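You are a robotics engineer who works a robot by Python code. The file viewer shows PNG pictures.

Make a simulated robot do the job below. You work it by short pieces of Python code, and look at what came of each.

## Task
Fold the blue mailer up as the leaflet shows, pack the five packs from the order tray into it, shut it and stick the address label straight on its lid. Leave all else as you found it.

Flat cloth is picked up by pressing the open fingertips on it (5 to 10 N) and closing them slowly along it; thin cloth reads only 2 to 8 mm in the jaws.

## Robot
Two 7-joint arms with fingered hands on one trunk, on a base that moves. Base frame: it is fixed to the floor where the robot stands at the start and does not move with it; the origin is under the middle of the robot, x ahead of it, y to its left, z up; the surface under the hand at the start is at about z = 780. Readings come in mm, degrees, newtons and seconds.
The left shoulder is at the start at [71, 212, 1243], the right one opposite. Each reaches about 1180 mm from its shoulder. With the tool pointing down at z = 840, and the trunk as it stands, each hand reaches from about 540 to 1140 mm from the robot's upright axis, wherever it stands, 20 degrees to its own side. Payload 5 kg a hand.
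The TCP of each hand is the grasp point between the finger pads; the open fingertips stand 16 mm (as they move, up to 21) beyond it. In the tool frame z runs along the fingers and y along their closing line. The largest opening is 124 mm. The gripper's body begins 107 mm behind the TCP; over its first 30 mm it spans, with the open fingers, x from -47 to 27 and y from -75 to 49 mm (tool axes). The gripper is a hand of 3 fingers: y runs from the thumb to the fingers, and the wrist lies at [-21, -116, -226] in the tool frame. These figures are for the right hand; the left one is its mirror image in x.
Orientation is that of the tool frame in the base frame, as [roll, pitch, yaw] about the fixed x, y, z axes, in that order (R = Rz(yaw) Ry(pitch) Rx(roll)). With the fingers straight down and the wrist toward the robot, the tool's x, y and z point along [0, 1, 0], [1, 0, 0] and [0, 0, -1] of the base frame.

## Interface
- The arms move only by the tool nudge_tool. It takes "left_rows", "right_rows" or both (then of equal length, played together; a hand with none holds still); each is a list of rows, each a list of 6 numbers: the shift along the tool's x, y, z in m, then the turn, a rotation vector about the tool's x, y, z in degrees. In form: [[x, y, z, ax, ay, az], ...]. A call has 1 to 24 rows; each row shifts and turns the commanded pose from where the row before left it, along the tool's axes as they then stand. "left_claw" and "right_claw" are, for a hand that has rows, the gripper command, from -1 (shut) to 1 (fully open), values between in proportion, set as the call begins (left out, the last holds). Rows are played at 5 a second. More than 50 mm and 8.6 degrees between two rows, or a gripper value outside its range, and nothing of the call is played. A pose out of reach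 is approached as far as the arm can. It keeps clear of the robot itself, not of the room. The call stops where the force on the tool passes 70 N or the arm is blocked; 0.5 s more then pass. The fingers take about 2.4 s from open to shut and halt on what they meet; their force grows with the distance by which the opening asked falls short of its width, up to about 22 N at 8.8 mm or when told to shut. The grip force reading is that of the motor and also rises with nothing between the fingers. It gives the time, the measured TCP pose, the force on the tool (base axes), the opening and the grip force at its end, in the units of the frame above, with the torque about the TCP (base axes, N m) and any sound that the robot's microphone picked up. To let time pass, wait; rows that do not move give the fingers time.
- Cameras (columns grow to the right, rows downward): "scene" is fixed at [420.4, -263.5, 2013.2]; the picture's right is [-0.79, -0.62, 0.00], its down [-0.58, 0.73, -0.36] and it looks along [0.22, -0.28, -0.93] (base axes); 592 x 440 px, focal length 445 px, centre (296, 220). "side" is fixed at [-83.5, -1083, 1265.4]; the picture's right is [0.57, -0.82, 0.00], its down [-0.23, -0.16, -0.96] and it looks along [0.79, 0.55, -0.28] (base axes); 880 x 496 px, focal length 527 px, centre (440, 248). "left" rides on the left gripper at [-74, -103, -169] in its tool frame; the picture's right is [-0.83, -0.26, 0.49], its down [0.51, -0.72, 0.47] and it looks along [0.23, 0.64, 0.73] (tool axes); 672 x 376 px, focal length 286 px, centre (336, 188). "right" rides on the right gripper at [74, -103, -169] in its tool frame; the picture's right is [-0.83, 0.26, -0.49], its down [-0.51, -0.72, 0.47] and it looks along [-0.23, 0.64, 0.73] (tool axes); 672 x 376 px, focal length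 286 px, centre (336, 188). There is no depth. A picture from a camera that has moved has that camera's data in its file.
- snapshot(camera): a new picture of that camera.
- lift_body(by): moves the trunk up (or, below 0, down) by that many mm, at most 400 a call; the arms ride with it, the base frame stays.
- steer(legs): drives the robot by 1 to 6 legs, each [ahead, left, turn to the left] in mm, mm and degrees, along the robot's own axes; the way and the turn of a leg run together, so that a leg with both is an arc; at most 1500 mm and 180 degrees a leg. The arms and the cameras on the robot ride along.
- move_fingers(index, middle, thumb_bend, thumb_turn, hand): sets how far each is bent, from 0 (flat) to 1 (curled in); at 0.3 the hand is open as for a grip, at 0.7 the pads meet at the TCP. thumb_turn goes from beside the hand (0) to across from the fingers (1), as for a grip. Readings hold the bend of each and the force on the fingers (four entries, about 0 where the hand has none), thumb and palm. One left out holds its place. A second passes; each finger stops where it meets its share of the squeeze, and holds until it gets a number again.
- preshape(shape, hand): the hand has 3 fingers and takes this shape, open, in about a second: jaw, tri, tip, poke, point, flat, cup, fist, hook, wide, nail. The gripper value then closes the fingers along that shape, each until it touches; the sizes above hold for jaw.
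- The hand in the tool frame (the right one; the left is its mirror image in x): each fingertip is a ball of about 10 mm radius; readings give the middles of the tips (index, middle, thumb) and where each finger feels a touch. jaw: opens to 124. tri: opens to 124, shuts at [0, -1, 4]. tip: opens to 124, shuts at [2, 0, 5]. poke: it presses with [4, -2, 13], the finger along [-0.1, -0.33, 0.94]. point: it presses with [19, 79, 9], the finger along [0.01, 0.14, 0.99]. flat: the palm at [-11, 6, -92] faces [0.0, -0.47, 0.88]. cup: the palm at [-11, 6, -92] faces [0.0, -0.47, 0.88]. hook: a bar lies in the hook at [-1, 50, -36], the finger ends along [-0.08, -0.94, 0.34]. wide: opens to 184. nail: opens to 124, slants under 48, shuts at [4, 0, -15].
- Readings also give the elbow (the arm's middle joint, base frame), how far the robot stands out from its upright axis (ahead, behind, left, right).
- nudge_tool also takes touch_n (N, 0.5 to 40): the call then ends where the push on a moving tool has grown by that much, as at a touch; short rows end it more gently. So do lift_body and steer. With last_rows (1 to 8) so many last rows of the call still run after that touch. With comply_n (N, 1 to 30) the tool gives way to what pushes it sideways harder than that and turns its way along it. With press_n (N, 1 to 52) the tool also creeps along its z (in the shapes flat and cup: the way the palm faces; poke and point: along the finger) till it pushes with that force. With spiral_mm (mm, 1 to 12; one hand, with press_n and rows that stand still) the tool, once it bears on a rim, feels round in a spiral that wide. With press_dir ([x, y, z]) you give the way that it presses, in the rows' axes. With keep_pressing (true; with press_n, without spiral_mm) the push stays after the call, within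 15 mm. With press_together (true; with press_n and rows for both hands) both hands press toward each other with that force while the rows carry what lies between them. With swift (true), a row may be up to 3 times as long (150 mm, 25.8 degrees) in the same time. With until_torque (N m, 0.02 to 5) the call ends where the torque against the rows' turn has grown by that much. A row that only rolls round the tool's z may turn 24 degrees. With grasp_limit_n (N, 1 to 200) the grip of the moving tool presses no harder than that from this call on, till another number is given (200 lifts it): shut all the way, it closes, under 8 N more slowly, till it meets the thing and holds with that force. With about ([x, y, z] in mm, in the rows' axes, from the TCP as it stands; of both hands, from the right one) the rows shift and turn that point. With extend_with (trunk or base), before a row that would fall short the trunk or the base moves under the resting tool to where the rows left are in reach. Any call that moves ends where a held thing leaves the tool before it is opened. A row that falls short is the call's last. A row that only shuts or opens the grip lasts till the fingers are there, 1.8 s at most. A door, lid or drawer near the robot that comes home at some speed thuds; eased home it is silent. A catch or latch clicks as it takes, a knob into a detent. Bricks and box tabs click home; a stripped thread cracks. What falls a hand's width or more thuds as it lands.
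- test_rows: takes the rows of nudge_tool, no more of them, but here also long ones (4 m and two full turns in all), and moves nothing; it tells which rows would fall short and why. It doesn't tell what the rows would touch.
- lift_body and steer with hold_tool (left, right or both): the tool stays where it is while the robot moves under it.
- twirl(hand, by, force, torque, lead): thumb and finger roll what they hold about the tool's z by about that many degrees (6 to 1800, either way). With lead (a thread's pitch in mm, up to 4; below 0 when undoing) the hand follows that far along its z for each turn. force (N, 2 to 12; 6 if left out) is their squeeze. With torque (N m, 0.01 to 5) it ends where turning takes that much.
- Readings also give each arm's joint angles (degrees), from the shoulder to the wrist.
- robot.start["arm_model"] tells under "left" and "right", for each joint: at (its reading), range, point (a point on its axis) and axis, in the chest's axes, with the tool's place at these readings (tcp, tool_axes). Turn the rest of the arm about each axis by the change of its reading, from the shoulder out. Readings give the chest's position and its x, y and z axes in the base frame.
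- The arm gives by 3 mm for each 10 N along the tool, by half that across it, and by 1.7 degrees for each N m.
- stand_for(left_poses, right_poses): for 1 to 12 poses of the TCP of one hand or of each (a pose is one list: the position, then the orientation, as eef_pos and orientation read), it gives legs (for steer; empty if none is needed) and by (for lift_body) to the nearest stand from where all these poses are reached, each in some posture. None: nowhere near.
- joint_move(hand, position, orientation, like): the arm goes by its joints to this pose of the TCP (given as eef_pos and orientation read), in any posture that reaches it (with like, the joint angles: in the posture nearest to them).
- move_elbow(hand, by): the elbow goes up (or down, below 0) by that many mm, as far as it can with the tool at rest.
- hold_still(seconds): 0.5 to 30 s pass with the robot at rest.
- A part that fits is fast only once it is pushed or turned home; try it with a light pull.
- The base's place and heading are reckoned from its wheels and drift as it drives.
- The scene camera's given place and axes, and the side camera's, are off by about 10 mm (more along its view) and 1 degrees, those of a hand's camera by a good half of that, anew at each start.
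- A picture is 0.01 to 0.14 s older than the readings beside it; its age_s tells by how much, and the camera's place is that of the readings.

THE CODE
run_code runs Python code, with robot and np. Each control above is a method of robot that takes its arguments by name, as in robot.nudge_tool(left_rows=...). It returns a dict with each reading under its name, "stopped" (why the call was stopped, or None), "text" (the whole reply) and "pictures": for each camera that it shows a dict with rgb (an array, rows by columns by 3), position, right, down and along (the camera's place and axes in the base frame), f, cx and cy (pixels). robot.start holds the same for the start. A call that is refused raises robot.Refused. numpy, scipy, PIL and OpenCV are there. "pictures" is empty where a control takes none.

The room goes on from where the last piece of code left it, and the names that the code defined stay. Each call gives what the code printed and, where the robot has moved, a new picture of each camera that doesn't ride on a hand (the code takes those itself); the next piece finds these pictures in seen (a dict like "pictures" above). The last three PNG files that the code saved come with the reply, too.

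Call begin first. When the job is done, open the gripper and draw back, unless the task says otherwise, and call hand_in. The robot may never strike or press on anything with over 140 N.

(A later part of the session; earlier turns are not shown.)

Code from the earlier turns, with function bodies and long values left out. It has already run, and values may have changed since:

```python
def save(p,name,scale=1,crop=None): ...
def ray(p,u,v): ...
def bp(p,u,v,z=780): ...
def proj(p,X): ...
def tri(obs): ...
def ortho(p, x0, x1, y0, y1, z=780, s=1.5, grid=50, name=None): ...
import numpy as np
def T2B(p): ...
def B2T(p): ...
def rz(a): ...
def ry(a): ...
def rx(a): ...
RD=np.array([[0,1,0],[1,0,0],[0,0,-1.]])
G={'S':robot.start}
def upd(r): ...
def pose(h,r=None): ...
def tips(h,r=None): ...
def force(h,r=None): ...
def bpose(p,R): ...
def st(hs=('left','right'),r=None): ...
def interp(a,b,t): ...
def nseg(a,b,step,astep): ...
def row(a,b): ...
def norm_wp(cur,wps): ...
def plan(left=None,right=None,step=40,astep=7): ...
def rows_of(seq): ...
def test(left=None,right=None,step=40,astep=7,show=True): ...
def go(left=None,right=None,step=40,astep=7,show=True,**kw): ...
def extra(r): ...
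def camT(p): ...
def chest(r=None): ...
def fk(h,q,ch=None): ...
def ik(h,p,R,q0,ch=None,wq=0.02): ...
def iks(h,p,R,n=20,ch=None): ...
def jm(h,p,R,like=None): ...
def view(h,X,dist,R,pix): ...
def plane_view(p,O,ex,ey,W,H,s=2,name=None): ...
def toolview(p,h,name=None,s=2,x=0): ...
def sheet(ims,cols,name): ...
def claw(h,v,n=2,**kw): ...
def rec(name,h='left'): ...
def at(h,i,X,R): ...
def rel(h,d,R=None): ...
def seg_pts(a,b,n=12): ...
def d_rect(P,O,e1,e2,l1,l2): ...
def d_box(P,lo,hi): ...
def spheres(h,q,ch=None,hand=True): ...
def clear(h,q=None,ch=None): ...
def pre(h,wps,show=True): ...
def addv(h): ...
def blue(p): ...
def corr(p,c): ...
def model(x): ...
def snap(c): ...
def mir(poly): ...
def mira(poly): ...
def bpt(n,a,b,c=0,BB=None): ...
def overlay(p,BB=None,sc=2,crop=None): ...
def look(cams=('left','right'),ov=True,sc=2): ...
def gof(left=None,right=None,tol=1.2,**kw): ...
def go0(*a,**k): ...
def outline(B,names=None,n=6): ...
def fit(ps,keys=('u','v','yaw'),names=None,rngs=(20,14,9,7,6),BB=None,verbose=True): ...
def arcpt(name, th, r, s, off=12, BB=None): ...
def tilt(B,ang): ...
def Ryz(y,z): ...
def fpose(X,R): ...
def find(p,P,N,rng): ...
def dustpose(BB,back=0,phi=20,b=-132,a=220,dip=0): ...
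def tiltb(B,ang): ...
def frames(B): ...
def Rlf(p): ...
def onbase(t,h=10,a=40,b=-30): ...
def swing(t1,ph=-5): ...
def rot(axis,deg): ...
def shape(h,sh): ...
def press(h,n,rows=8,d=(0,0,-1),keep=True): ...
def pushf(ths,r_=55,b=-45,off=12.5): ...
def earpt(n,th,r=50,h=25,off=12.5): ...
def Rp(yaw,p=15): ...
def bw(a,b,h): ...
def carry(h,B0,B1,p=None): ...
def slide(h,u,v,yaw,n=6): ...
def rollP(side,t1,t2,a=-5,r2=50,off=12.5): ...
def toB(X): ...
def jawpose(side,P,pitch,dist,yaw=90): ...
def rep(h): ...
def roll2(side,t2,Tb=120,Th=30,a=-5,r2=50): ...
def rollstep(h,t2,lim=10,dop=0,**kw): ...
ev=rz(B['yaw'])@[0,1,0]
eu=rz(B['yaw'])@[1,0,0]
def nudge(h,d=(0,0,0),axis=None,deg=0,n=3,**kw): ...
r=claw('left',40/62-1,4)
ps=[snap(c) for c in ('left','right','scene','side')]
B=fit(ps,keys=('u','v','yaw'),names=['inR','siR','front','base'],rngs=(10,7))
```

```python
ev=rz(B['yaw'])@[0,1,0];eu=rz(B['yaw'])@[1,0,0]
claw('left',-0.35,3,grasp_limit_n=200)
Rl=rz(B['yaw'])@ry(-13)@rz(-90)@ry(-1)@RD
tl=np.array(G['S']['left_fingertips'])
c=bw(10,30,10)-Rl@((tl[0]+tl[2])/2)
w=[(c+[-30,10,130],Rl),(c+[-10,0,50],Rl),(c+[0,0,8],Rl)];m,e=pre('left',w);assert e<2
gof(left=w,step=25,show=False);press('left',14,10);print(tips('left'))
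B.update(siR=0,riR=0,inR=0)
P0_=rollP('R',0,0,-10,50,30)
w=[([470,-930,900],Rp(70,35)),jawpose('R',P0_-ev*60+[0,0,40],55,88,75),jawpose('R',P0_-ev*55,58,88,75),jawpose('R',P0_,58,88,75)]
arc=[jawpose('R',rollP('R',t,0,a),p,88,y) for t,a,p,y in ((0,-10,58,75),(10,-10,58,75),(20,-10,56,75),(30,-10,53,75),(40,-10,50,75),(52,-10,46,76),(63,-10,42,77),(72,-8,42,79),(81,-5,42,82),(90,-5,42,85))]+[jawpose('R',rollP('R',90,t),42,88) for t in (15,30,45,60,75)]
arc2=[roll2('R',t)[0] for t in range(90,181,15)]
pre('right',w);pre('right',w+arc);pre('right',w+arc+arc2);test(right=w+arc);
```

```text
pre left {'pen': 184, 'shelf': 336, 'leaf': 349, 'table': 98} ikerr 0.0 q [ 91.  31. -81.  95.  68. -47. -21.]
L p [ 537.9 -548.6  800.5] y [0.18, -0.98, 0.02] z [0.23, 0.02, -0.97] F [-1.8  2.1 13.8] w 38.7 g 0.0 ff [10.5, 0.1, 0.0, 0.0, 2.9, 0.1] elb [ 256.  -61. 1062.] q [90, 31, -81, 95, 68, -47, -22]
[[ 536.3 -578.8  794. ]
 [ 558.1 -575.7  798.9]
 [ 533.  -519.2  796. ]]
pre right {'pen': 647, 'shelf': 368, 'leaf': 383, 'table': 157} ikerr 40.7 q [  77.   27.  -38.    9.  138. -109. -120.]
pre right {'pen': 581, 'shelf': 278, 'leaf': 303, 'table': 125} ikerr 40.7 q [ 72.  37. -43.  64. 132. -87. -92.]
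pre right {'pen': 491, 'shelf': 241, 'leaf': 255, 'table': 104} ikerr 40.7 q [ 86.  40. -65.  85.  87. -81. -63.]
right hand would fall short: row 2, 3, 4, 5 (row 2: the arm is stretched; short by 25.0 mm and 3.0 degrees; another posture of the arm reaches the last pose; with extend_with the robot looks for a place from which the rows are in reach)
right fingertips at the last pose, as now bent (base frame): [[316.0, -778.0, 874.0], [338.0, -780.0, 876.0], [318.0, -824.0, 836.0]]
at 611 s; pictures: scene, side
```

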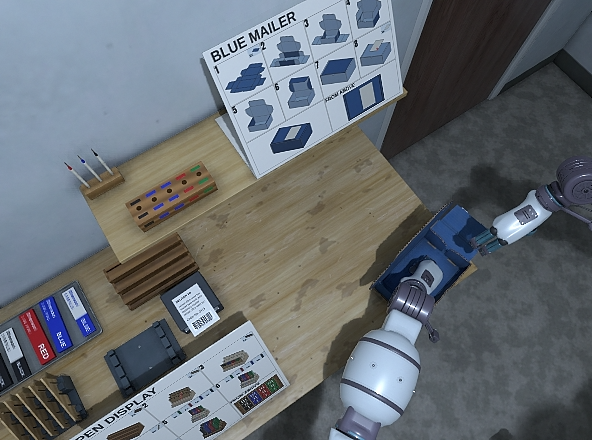

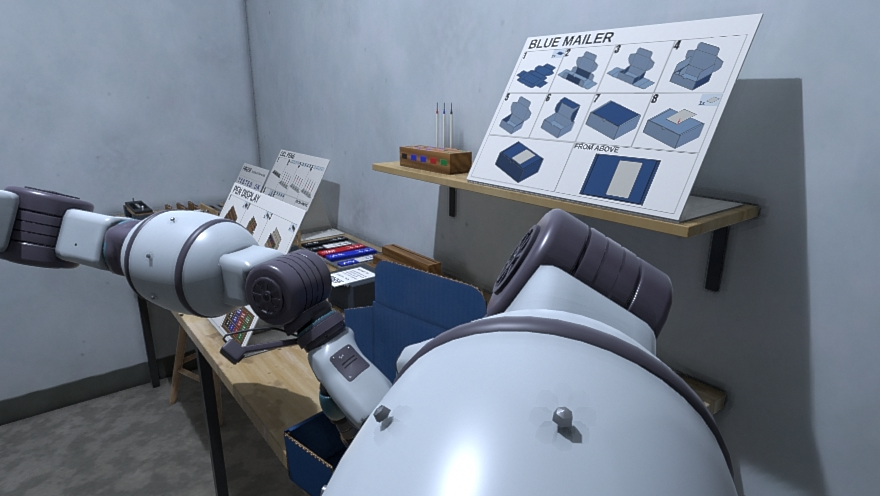

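```python
P0_=rollP('R',0,0,-45,40,36)
w=[([430,-850,900],Rp(50,30)),jawpose('R',P0_-eu*55-ev*20+[0,0,50],55,88,35),jawpose('R',P0_-eu*55-ev*20,58,88,35),jawpose('R',P0_,58,88,35)]
arc=[jawpose('R',rollP('R',t,0,a,r2),p,88,y) for t,a,r2,p,y in ((0,-45,40,58,35),(10,-45,42,58,38),(20,-42,44,56,44),(30,-36,46,53,52),(40,-28,48,50,60),(52,-20,50,46,68),(63,-12,50,42,74),(72,-8,50,42,79),(81,-5,50,42,82),(90,-5,50,42,85))]+[jawpose('R',rollP('R',90,t),42,88) for t in (15,30,45,60,75)]
pre('right',w);pre('right',w+arc);pre('right',w+arc+arc2);test(right=w+arc);
```

```text
pre right {'pen': 639, 'shelf': 382, 'leaf': 396, 'table': 128} ikerr 0.0 q [  29.   33.   -3.   76.  139.  -53. -108.]
pre right {'pen': 581, 'shelf': 278, 'leaf': 303, 'table': 125} ikerr 0.0 q [ 69.  33. -32.  64. 124. -92. -88.]
pre right {'pen': 491, 'shelf': 241, 'leaf': 255, 'table': 104} ikerr 0.0 q [ 80.  37. -54.  85.  81. -87. -64.]
every row is in reach
right fingertips at the last pose, as now bent (base frame): [[315.0, -778.0, 874.0], [338.0, -780.0, 876.0], [318.0, -824.0, 836.0]]
at 611 s; pictures: scene, side
```

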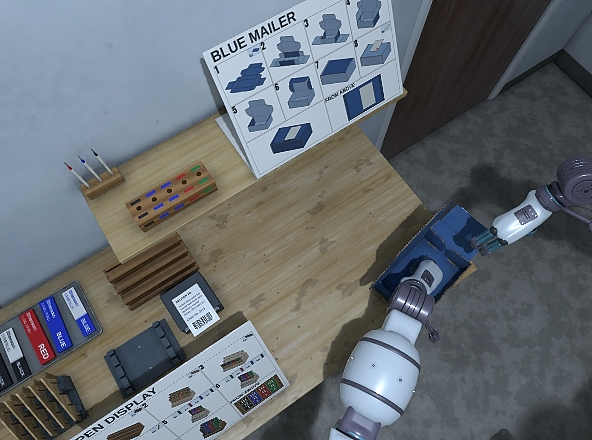

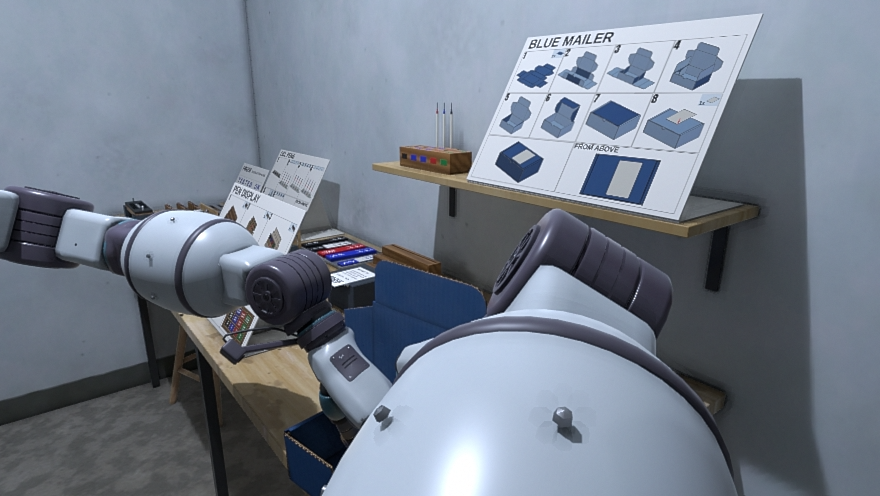

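```python
gof(right=w[:3],step=30,show=False,right_claw=68/62-1,grasp_limit_n=200);print(tips('right'))
go(right=w[3:],step=8,touch_n=4,show=False);rep('right')
go(right=arc[:6],step=6,astep=3,show=False);rep('right')
B['siR']=52
look(('left','right'))
```

```text
[[ 469.8 -831.7  745.6]
 [ 486.5 -847.3  746.4]
 [ 441.1 -872.6  673. ]]
right P [ -43.1 -227.5  -35.5] T [ -84.5 -253.4 -110. ] F [ 0.3 -0.7 -0.7] ff [0.0, 0.3, 0.0, 0.0] w 67.9 | other F [ 0.9  0.4 12.6] pen 182
right P [ -20.3 -196.    91.5] T [ -46.1 -253.4   29.5] F [ 0.3  0.2 -0.6] ff [0.9, 0.1, 0.0, 0.0] w 67.7 | other F [ 1.  -1.  14.2] pen 183
at 625 s; pictures: scene, side, left.png, right.png
```

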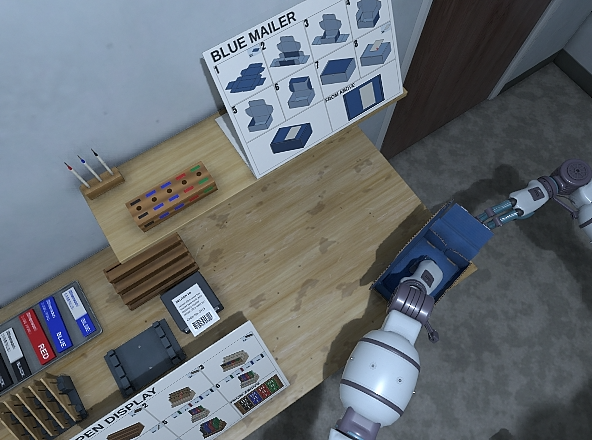

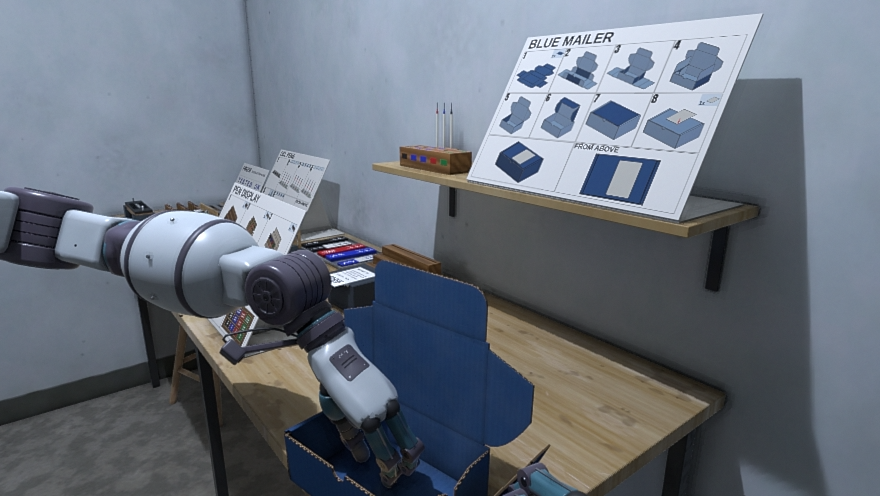

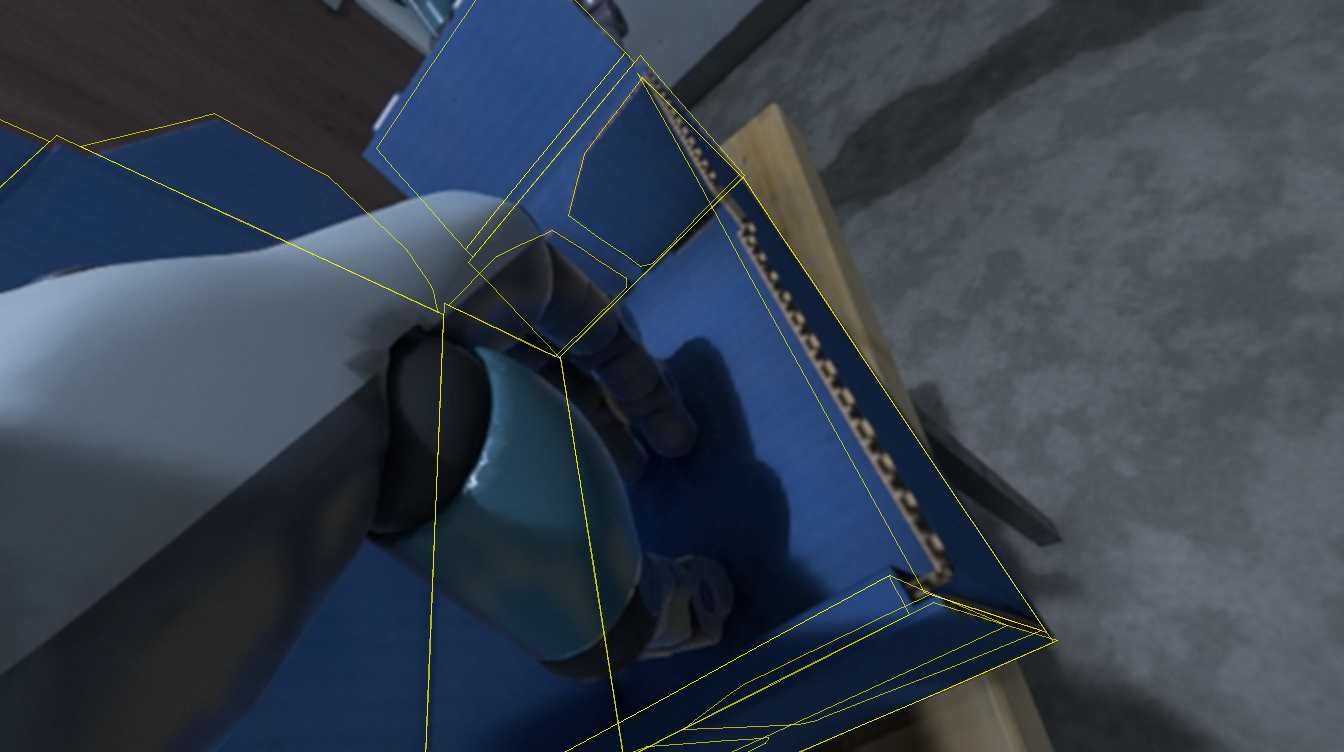

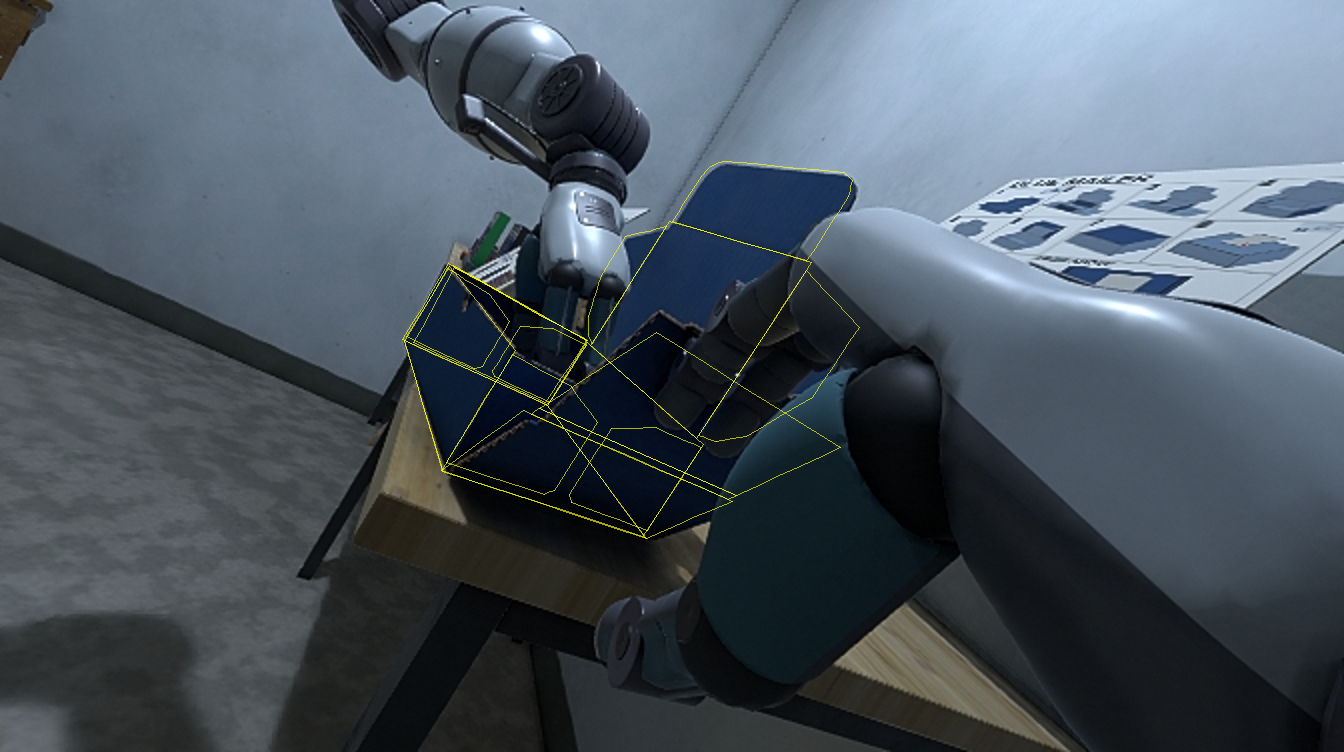

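```python
go(right=arc[6:10],step=5,astep=3,show=False);rep('right')
B['siR']=90;overlay(snap('left')).save('a.png')
go(right=arc[10:13],step=4,astep=3,show=False);rep('right')
go(right=arc[13:15],step=4,astep=3,show=False);rep('right')
for t in (88,98,108,120): rollstep('right',t)
B.update(riR=60,inR=60)
look(('left','side'))
```

```text
right P [  -4.5 -121.3  128.1] T [ -12.2 -188.3   70.2] F [ 0.1 -0.1  0.5] ff [0.7, 0.0, 0.0, 0.1] w 68.2 | other F [ 1.4  0.2 11.7] pen 181
  off target right 3.3 0.6
right P [ -6.5 -78.5 124.9] T [  -8.9 -145.4   66.2] F [-0.1 -1.4  1.1] ff [1.5, 0.0, 0.0, 0.0] w 69.1 | other F [-0.4 -2.3 14.7] pen 184
right P [ -4.8 -59.2 100.7] T [  -7.6 -127.1   43.4] F [ 0.7 -0.2  1.6] ff [0.1, 1.4, 0.0, 0.0] w 68.1 | other F [-1.1 -1.7 14.5] pen 184
88 right P [ -4.3 -55.7  92.5] T [  -6.8 -122.9   33.1] F [ 2.  -3.3  5.9] ff [0.0, 5.8, 0.0, 0.0] w 68.8 | other F [-1.6  0.9 13.7] pen 182
  off target right 4.6 0.7
98 right P [ -3.5 -52.   85.6] T [  -6.6 -123.3   33.9] F [ 0.3 -3.9  7.9] ff [1.2, 5.0, 1.9, 0.0] w 66.6 | other F [-1.   1.2 14.9] pen 182
108 right P [ -6.3 -50.2  70. ] T [ -10.1 -121.5   29.7] F [ 0.  -5.6  3.8] ff [0.9, 0.1, 4.1, 0.0] w 63.5 | other F [-1.2  2.4 14.4] pen 182
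120 right P [ -4.4 -54.6  61. ] T [  -7.  -120.2   31.5] F [-3.3 -6.4  4.3] ff [0.6, 0.7, 2.9, 0.1] w 51.0 | other F [ 0.2  2.4 14.1] pen 181
at 643 s; pictures: scene, side, a.png, left.png, side.png
```

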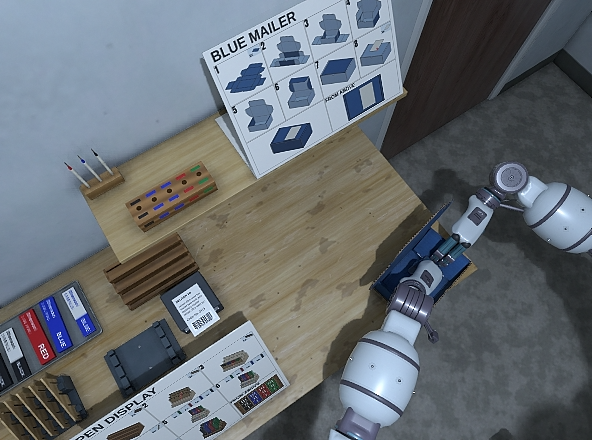

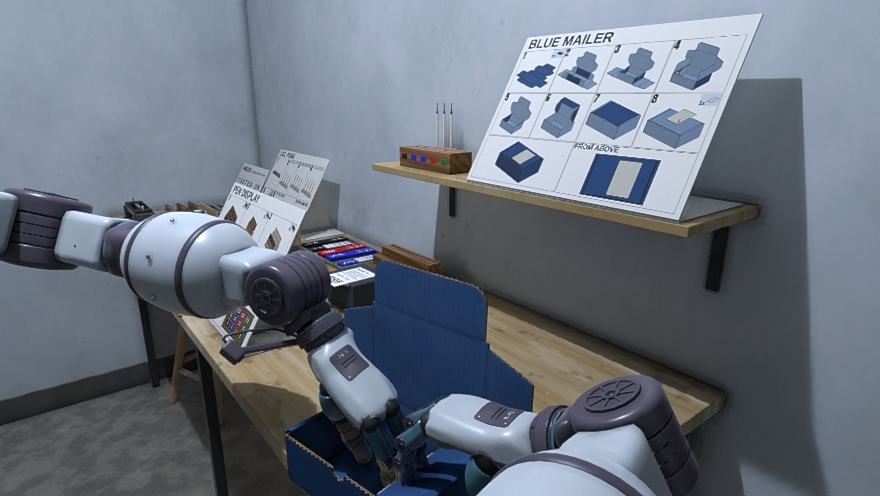

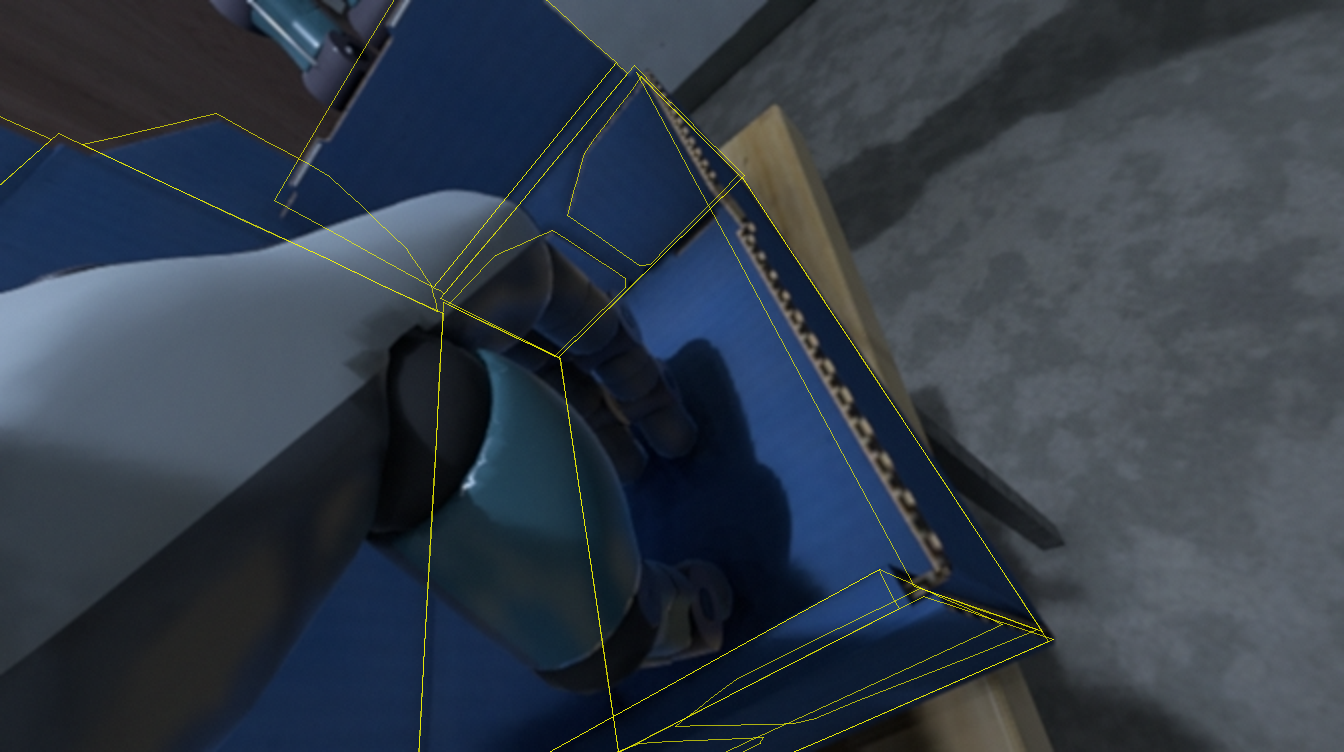

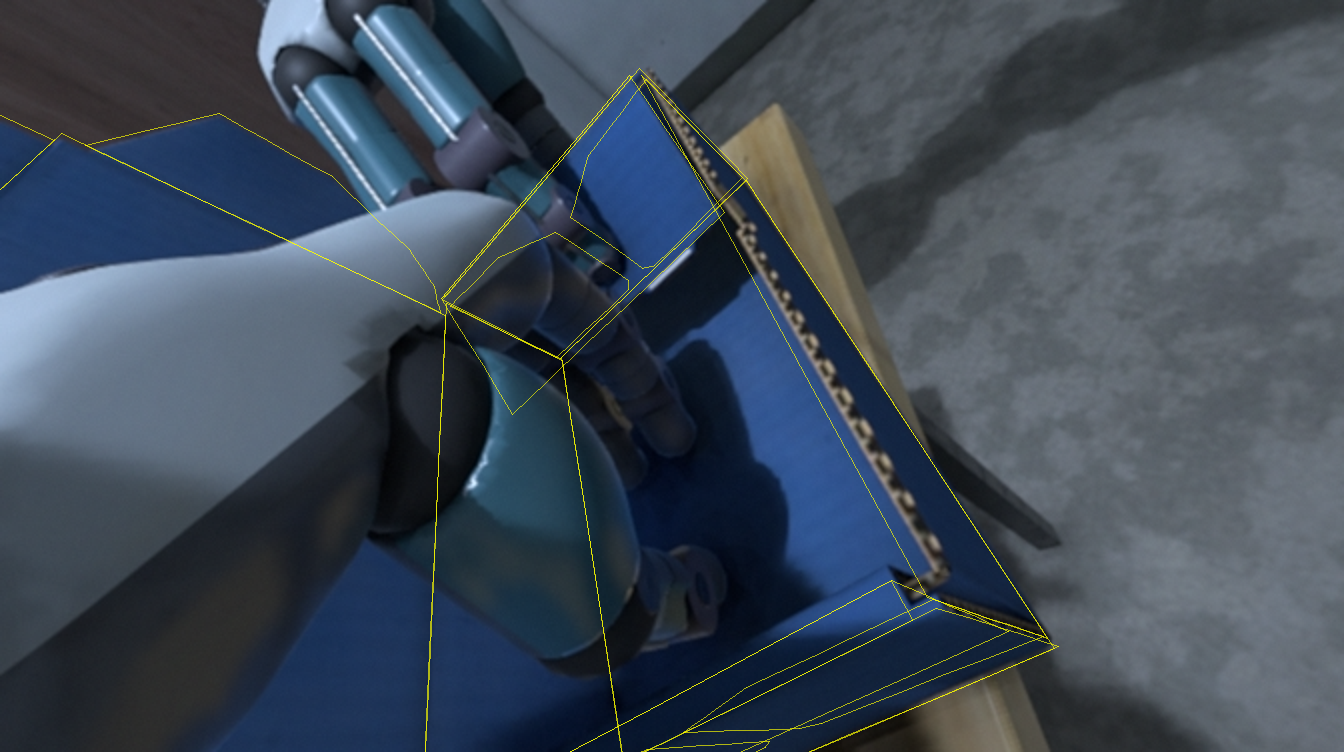

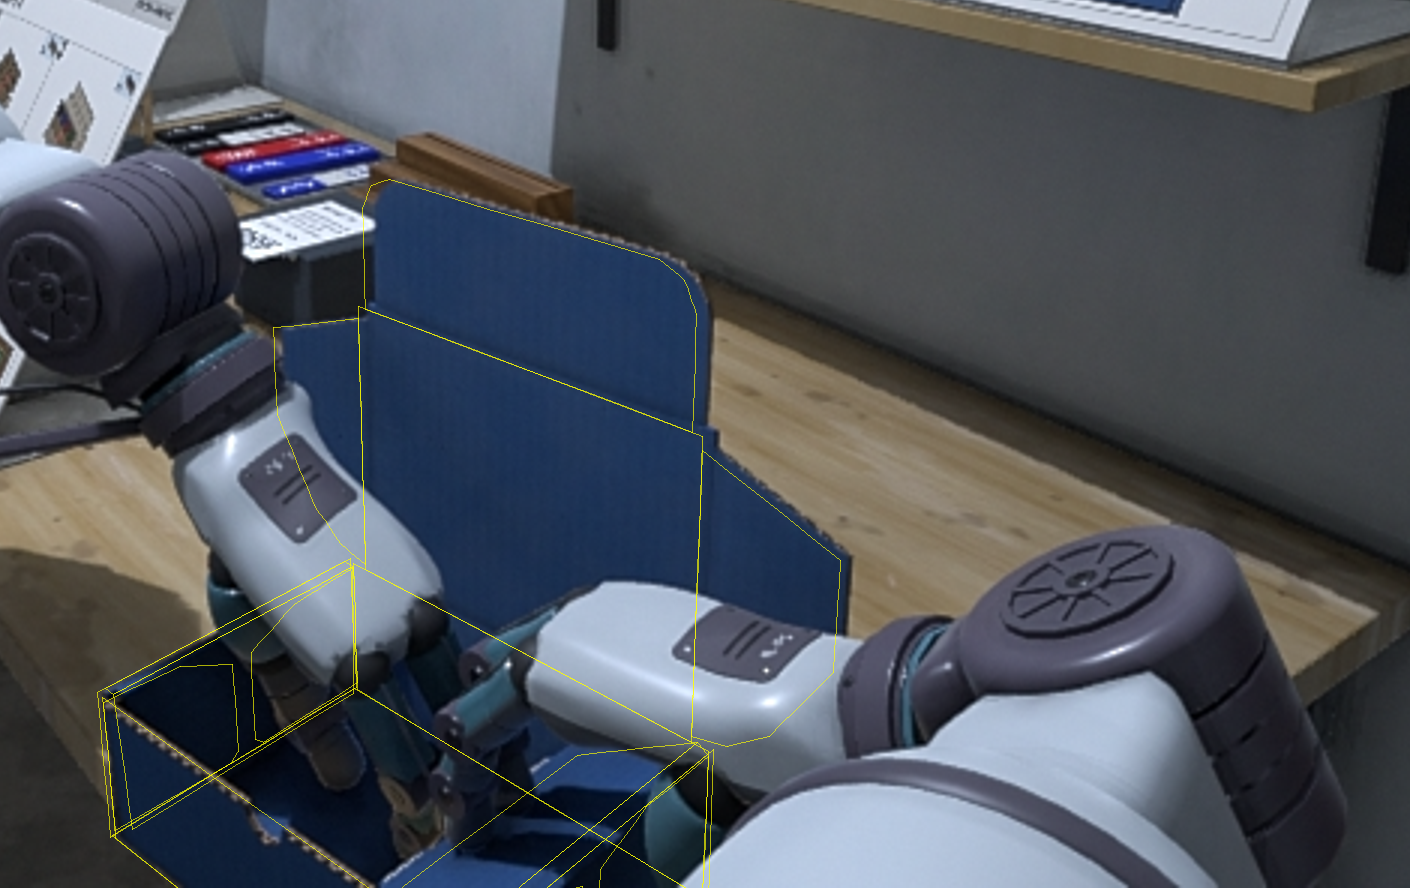

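```python
import inspect
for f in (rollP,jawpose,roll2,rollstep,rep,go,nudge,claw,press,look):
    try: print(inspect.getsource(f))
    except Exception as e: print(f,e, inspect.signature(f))
st('left');st('right')
print(B)
```

```text
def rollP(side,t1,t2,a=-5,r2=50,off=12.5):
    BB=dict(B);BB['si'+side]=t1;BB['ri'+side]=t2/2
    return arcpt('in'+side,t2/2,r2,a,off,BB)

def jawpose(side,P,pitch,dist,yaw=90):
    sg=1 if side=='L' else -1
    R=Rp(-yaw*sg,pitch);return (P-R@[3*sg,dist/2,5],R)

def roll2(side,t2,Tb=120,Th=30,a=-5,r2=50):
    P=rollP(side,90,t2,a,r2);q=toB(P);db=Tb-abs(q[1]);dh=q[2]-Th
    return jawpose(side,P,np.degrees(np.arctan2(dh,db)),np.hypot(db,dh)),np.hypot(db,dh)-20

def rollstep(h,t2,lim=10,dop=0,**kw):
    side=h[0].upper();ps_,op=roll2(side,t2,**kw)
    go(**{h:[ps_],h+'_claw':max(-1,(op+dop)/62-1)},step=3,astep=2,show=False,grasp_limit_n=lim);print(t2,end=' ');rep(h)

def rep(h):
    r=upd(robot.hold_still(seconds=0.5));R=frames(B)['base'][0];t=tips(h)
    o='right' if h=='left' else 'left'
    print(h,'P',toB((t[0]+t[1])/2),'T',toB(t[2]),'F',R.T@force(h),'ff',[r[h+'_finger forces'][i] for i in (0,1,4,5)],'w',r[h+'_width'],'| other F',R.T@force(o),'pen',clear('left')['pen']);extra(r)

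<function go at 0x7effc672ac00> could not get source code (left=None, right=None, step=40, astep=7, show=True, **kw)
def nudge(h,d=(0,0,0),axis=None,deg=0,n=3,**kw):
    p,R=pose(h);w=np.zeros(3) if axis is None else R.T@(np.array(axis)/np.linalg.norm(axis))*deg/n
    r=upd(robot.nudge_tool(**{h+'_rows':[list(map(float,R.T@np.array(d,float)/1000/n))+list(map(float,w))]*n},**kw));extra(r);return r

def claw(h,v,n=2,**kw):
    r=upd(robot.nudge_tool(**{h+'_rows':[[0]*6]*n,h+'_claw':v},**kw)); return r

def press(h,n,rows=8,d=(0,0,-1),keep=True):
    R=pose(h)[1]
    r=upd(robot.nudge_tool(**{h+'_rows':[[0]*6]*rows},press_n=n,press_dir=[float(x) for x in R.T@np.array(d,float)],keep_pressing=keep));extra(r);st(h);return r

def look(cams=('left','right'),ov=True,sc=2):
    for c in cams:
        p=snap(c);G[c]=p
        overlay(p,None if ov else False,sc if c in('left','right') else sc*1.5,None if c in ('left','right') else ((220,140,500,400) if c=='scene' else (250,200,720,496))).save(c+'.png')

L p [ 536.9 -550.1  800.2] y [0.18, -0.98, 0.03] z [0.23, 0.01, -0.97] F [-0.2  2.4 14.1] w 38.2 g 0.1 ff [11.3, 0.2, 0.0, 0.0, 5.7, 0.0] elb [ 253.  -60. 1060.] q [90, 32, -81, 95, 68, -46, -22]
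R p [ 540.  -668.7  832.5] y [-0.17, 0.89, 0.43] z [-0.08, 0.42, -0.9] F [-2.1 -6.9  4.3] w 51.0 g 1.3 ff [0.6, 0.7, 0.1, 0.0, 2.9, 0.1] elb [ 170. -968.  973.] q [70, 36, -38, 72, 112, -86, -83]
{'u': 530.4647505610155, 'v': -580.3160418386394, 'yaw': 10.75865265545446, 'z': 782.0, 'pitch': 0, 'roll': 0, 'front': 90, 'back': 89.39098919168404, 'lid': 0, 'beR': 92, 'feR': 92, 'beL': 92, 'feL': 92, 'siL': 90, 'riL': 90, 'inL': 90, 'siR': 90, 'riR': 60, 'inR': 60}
at 643 s; pictures: none, as the robot has not moved
```

```python
for t in (130,140,150,157):
    rollstep('right',t,Tb=121.5,Th=28)
B['riR']=B['inR']=157/2
look(('left','right'))
```

```text
130 right P [ -3.6 -57.6  51.5] T [  -6.3 -121.2   29. ] F [-2.6 -6.2  4.5] ff [0.0, 1.7, 0.5, 0.1] w 48.8 | other F [ 0.1  3.8 14.3] pen 181
140 right P [ -7.6 -61.8  44.8] T [ -10.7 -120.6   30.8] F [-1.5 -4.9  4.9] ff [0.2, 1.5, 1.2, 0.0] w 42.2 | other F [ 0.5  3.4 15.1] pen 181
  off target right 3.5 0.6
150 right P [ -4.3 -71.   37.8] T [  -7.3 -123.8   31. ] F [-4.4 -6.6  6. ] ff [0.6, 1.4, 0.5, 0.1] w 33.9 | other F [ 1.4  4.6 15.1] pen 181
157 right P [ -3.5 -71.9  33.3] T [  -6.8 -121.    29.1] F [ -3.1 -10.9   7.1] ff [0.0, 1.7, 0.5, 0.0] w 30.5 | other F [ 0.2  9.1 13.9] pen 180
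at 649 s; pictures: scene, side, left.png, right.png
```

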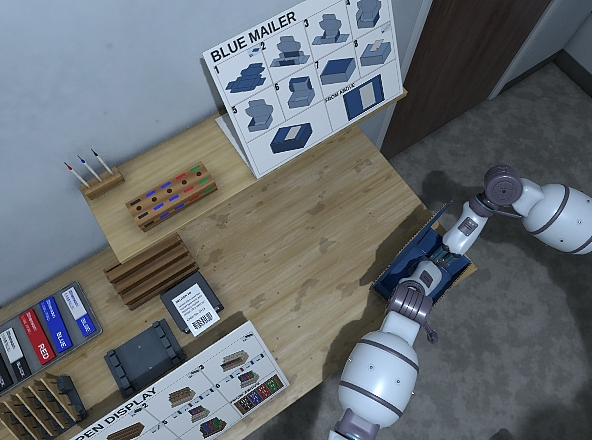

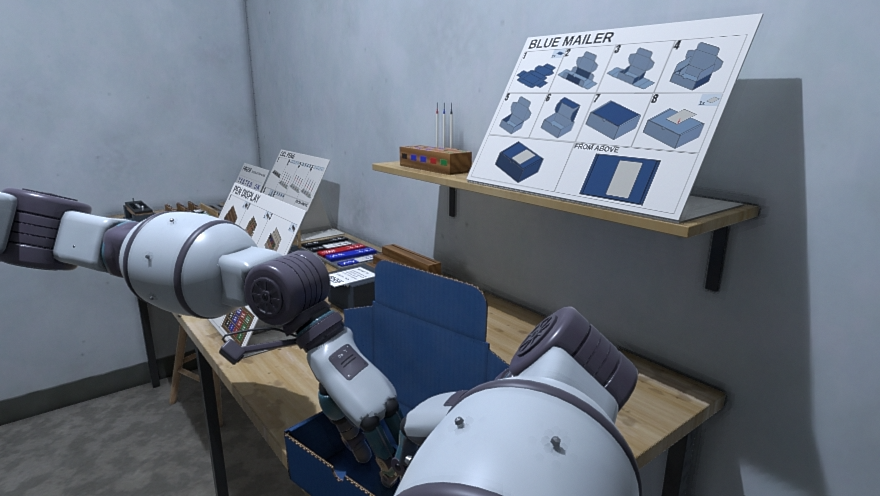

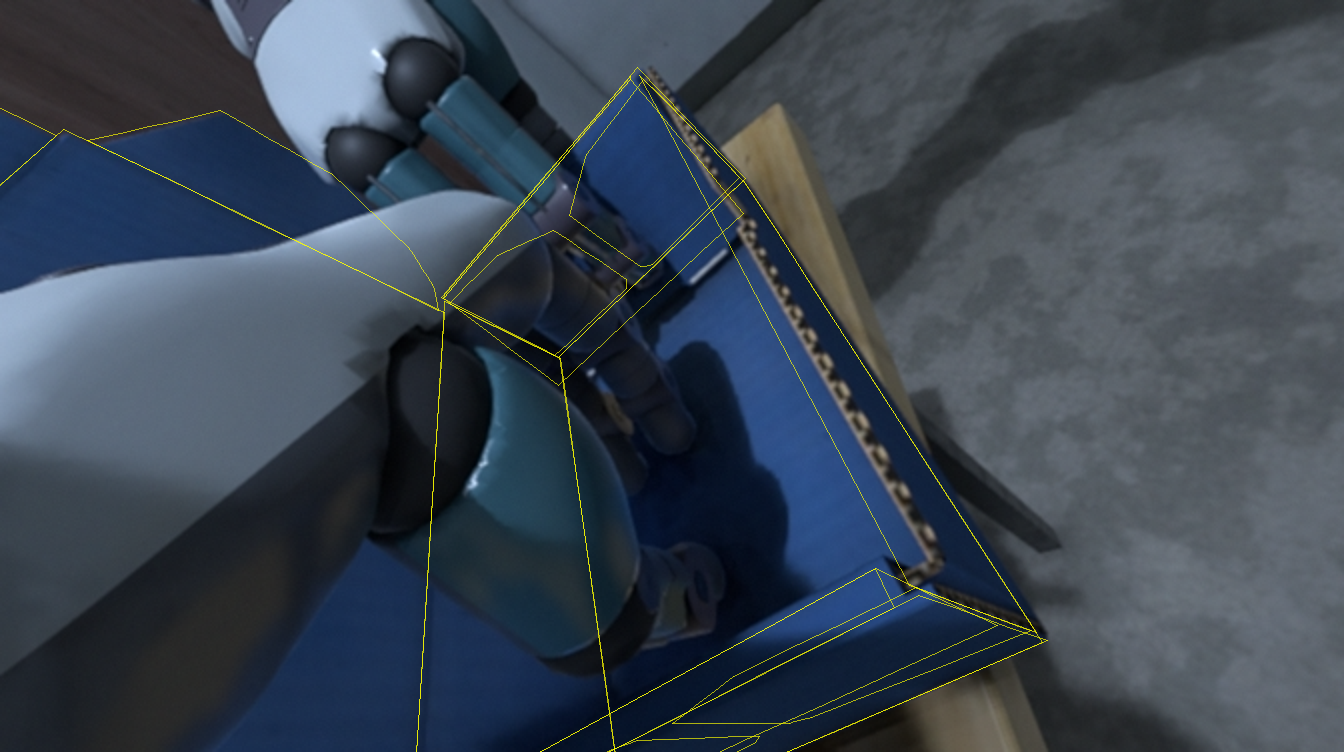

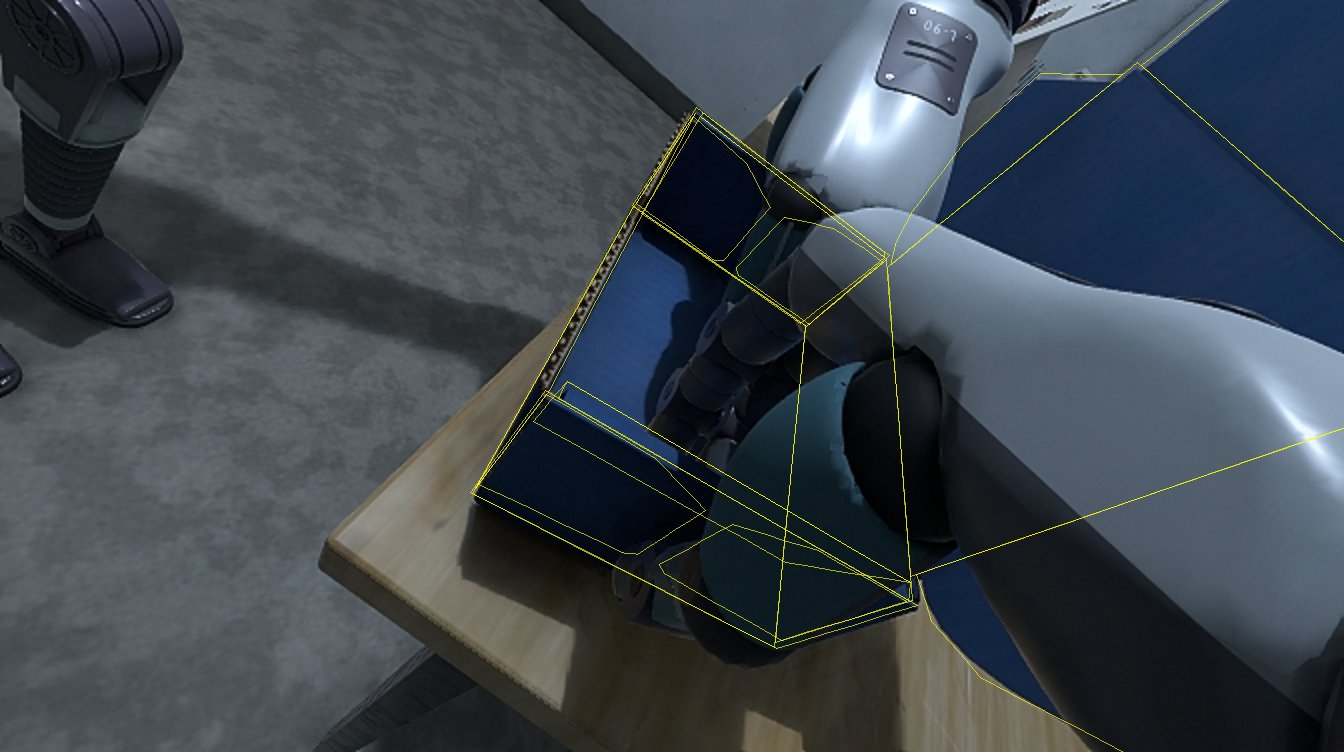

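```python
Rb=frames(B)['base'][0]
nudge('left',Rb@[0,3,6],n=2); rep('right'); rep('left')
nudge('left',Rb@[0,9,0],n=3); rep('right'); rep('left')
```

```text
right P [ -3.2 -70.1  31.9] T [  -6.1 -120.4   28.5] F [-2.9 -6.9  6.3] ff [0.0, 1.4, 1.3, 0.0] w 30.3 | other F [2.1 4.9 3. ] pen 181
left P [18.3  6.2 16.7] T [15.7 63.1 15.3] F [2.9 5.  2.4] ff [6.4, 0.0, 1.0, 0.1] w 37.6 | other F [-4.1 -7.   6.5] pen 181
right P [ -3.5 -67.7  28.5] T [  -7.5 -118.8   25.7] F [-1.2 -1.4  2.7] ff [0.6, 1.0, 0.3, 0.1] w 30.9 | other F [ 1.1 -1.9  5.5] pen 180
left P [18.2 10.7 15. ] T [14.6 68.3 14.3] F [ 2.7 -2.1  5.3] ff [5.6, 0.0, 2.0, 0.0] w 38.3 | other F [-1.2 -1.4  2.5] pen 180
at 653 s; pictures: scene, side
```

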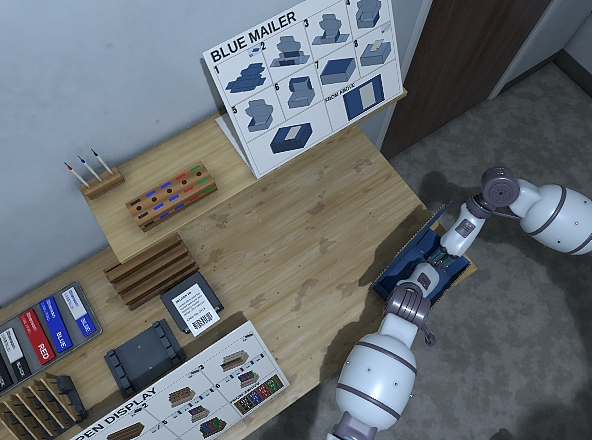

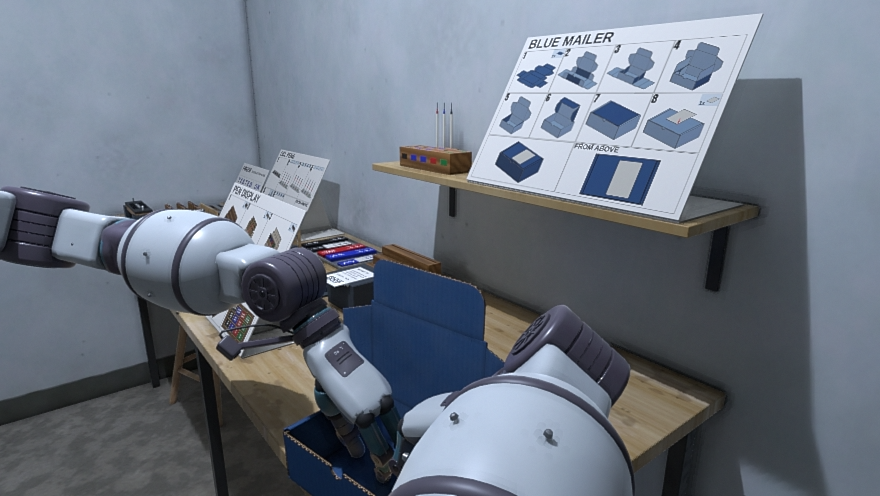

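```python
press('left',12,rows=6); rep('right')
for t in (157,163):
    rollstep('right',t,Tb=121,Th=30)
look(('left',))
```

```text
L p [ 536.2 -539.   800.2] y [0.19, -0.98, 0.02] z [0.22, 0.02, -0.97] F [ 1.9 -0.4 12.6] w 38.6 g 0.4 ff [9.5, 0.1, 0.0, 0.0, 4.2, 0.1] elb [ 249.  -51. 1059.] q [90, 33, -80, 96, 69, -47, -22]
right P [ -3.8 -67.7  28.5] T [  -7.8 -118.9   25.7] F [-0.7 -1.5  2.2] ff [0.4, 1.0, 0.3, 0.0] w 30.8 | other F [ 0.9 -1.1 12.2] pen 180
157 right P [ -4.2 -69.7  31.3] T [  -8.4 -122.6   31.2] F [1.1 2.2 1.3] ff [0.7, 1.0, 0.0, 0.0] w 30.4 | other F [ 0.4 -2.6 11.5] pen 180
163 right P [ -4.8 -76.4  28.3] T [  -7.3 -120.7   31.6] F [0.  0.9 1.2] ff [1.0, 0.8, 0.0, 0.0] w 25.8 | other F [ 1.4 -1.6 12.1] pen 180
at 658 s; pictures: scene, side, left.png
```

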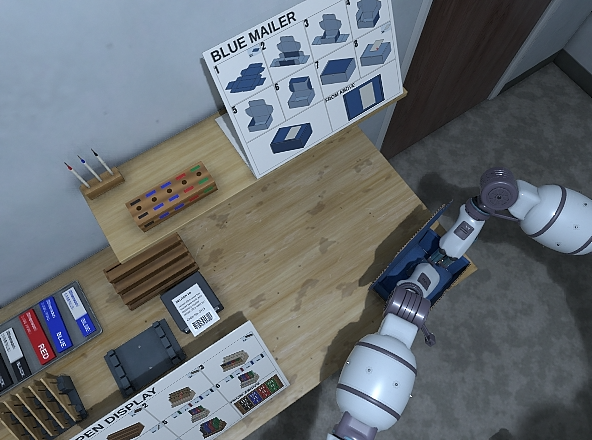

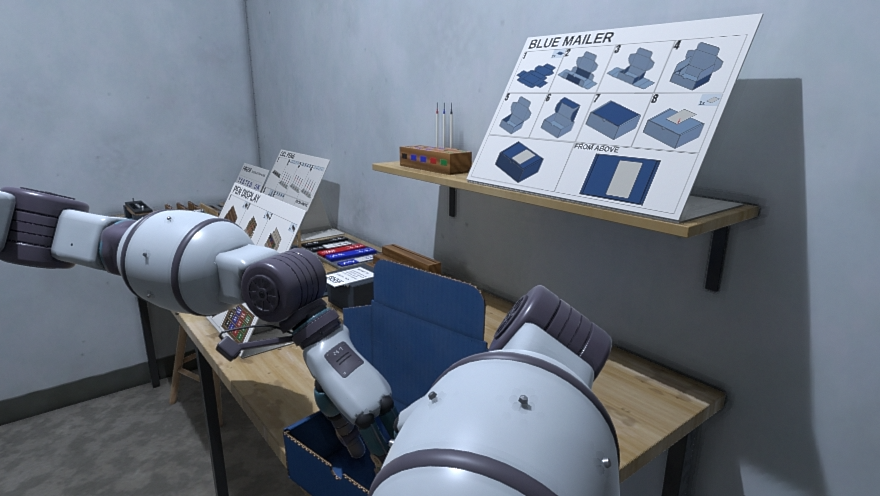

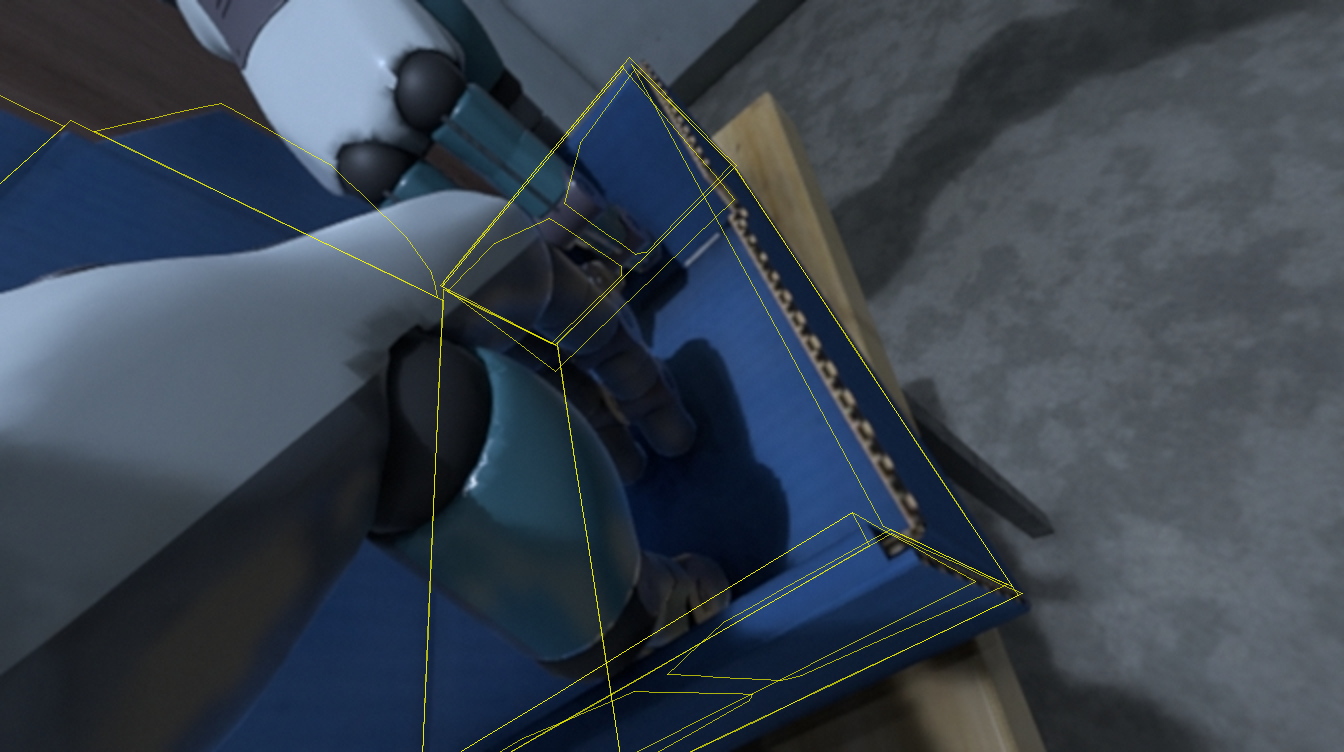

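```python
for t in (168,174,180):
    rollstep('right',t,Tb=120,Th=30)
r=claw('right',-1,n=6,grasp_limit_n=20);extra(r);rep('right')
look(('left',))
```

```text
168 right P [ -4.8 -77.5  27.1] T [  -8.7 -118.7   33. ] F [-0.9  2.1  2.2] ff [5.2, 2.4, 3.6, 0.0] w 23.7 | other F [ 1.6 -2.1 11.3] pen 180
  off target right 5.6 1.1
174 right P [ -4.3 -76.9  28.5] T [  -8.4 -116.5   36.6] F [-1.6  5.9  8.8] ff [10.1, 8.3, 4.9, 0.0] w 23.0 | other F [ 2.3 -1.7 11.2] pen 179
  off target right 6.7 1.2
180 right P [ -4.9 -79.1  26.9] T [  -8.8 -119.    39.1] F [-1.7 14.9 18.6] ff [13.7, 19.6, 4.8, 0.0] w 24.0 | other F [ 4.8 -1.6 12.2] pen 180
right P [ -4.7 -83.   25.1] T [  -9.7 -117.6   36.5] F [-2.5  9.1 15.2] ff [16.6, 11.4, 12.2, 0.1] w 23.3 | other F [ 3.7 -3.2 11.5] pen 179
at 664 s; pictures: scene, side, left.png
```

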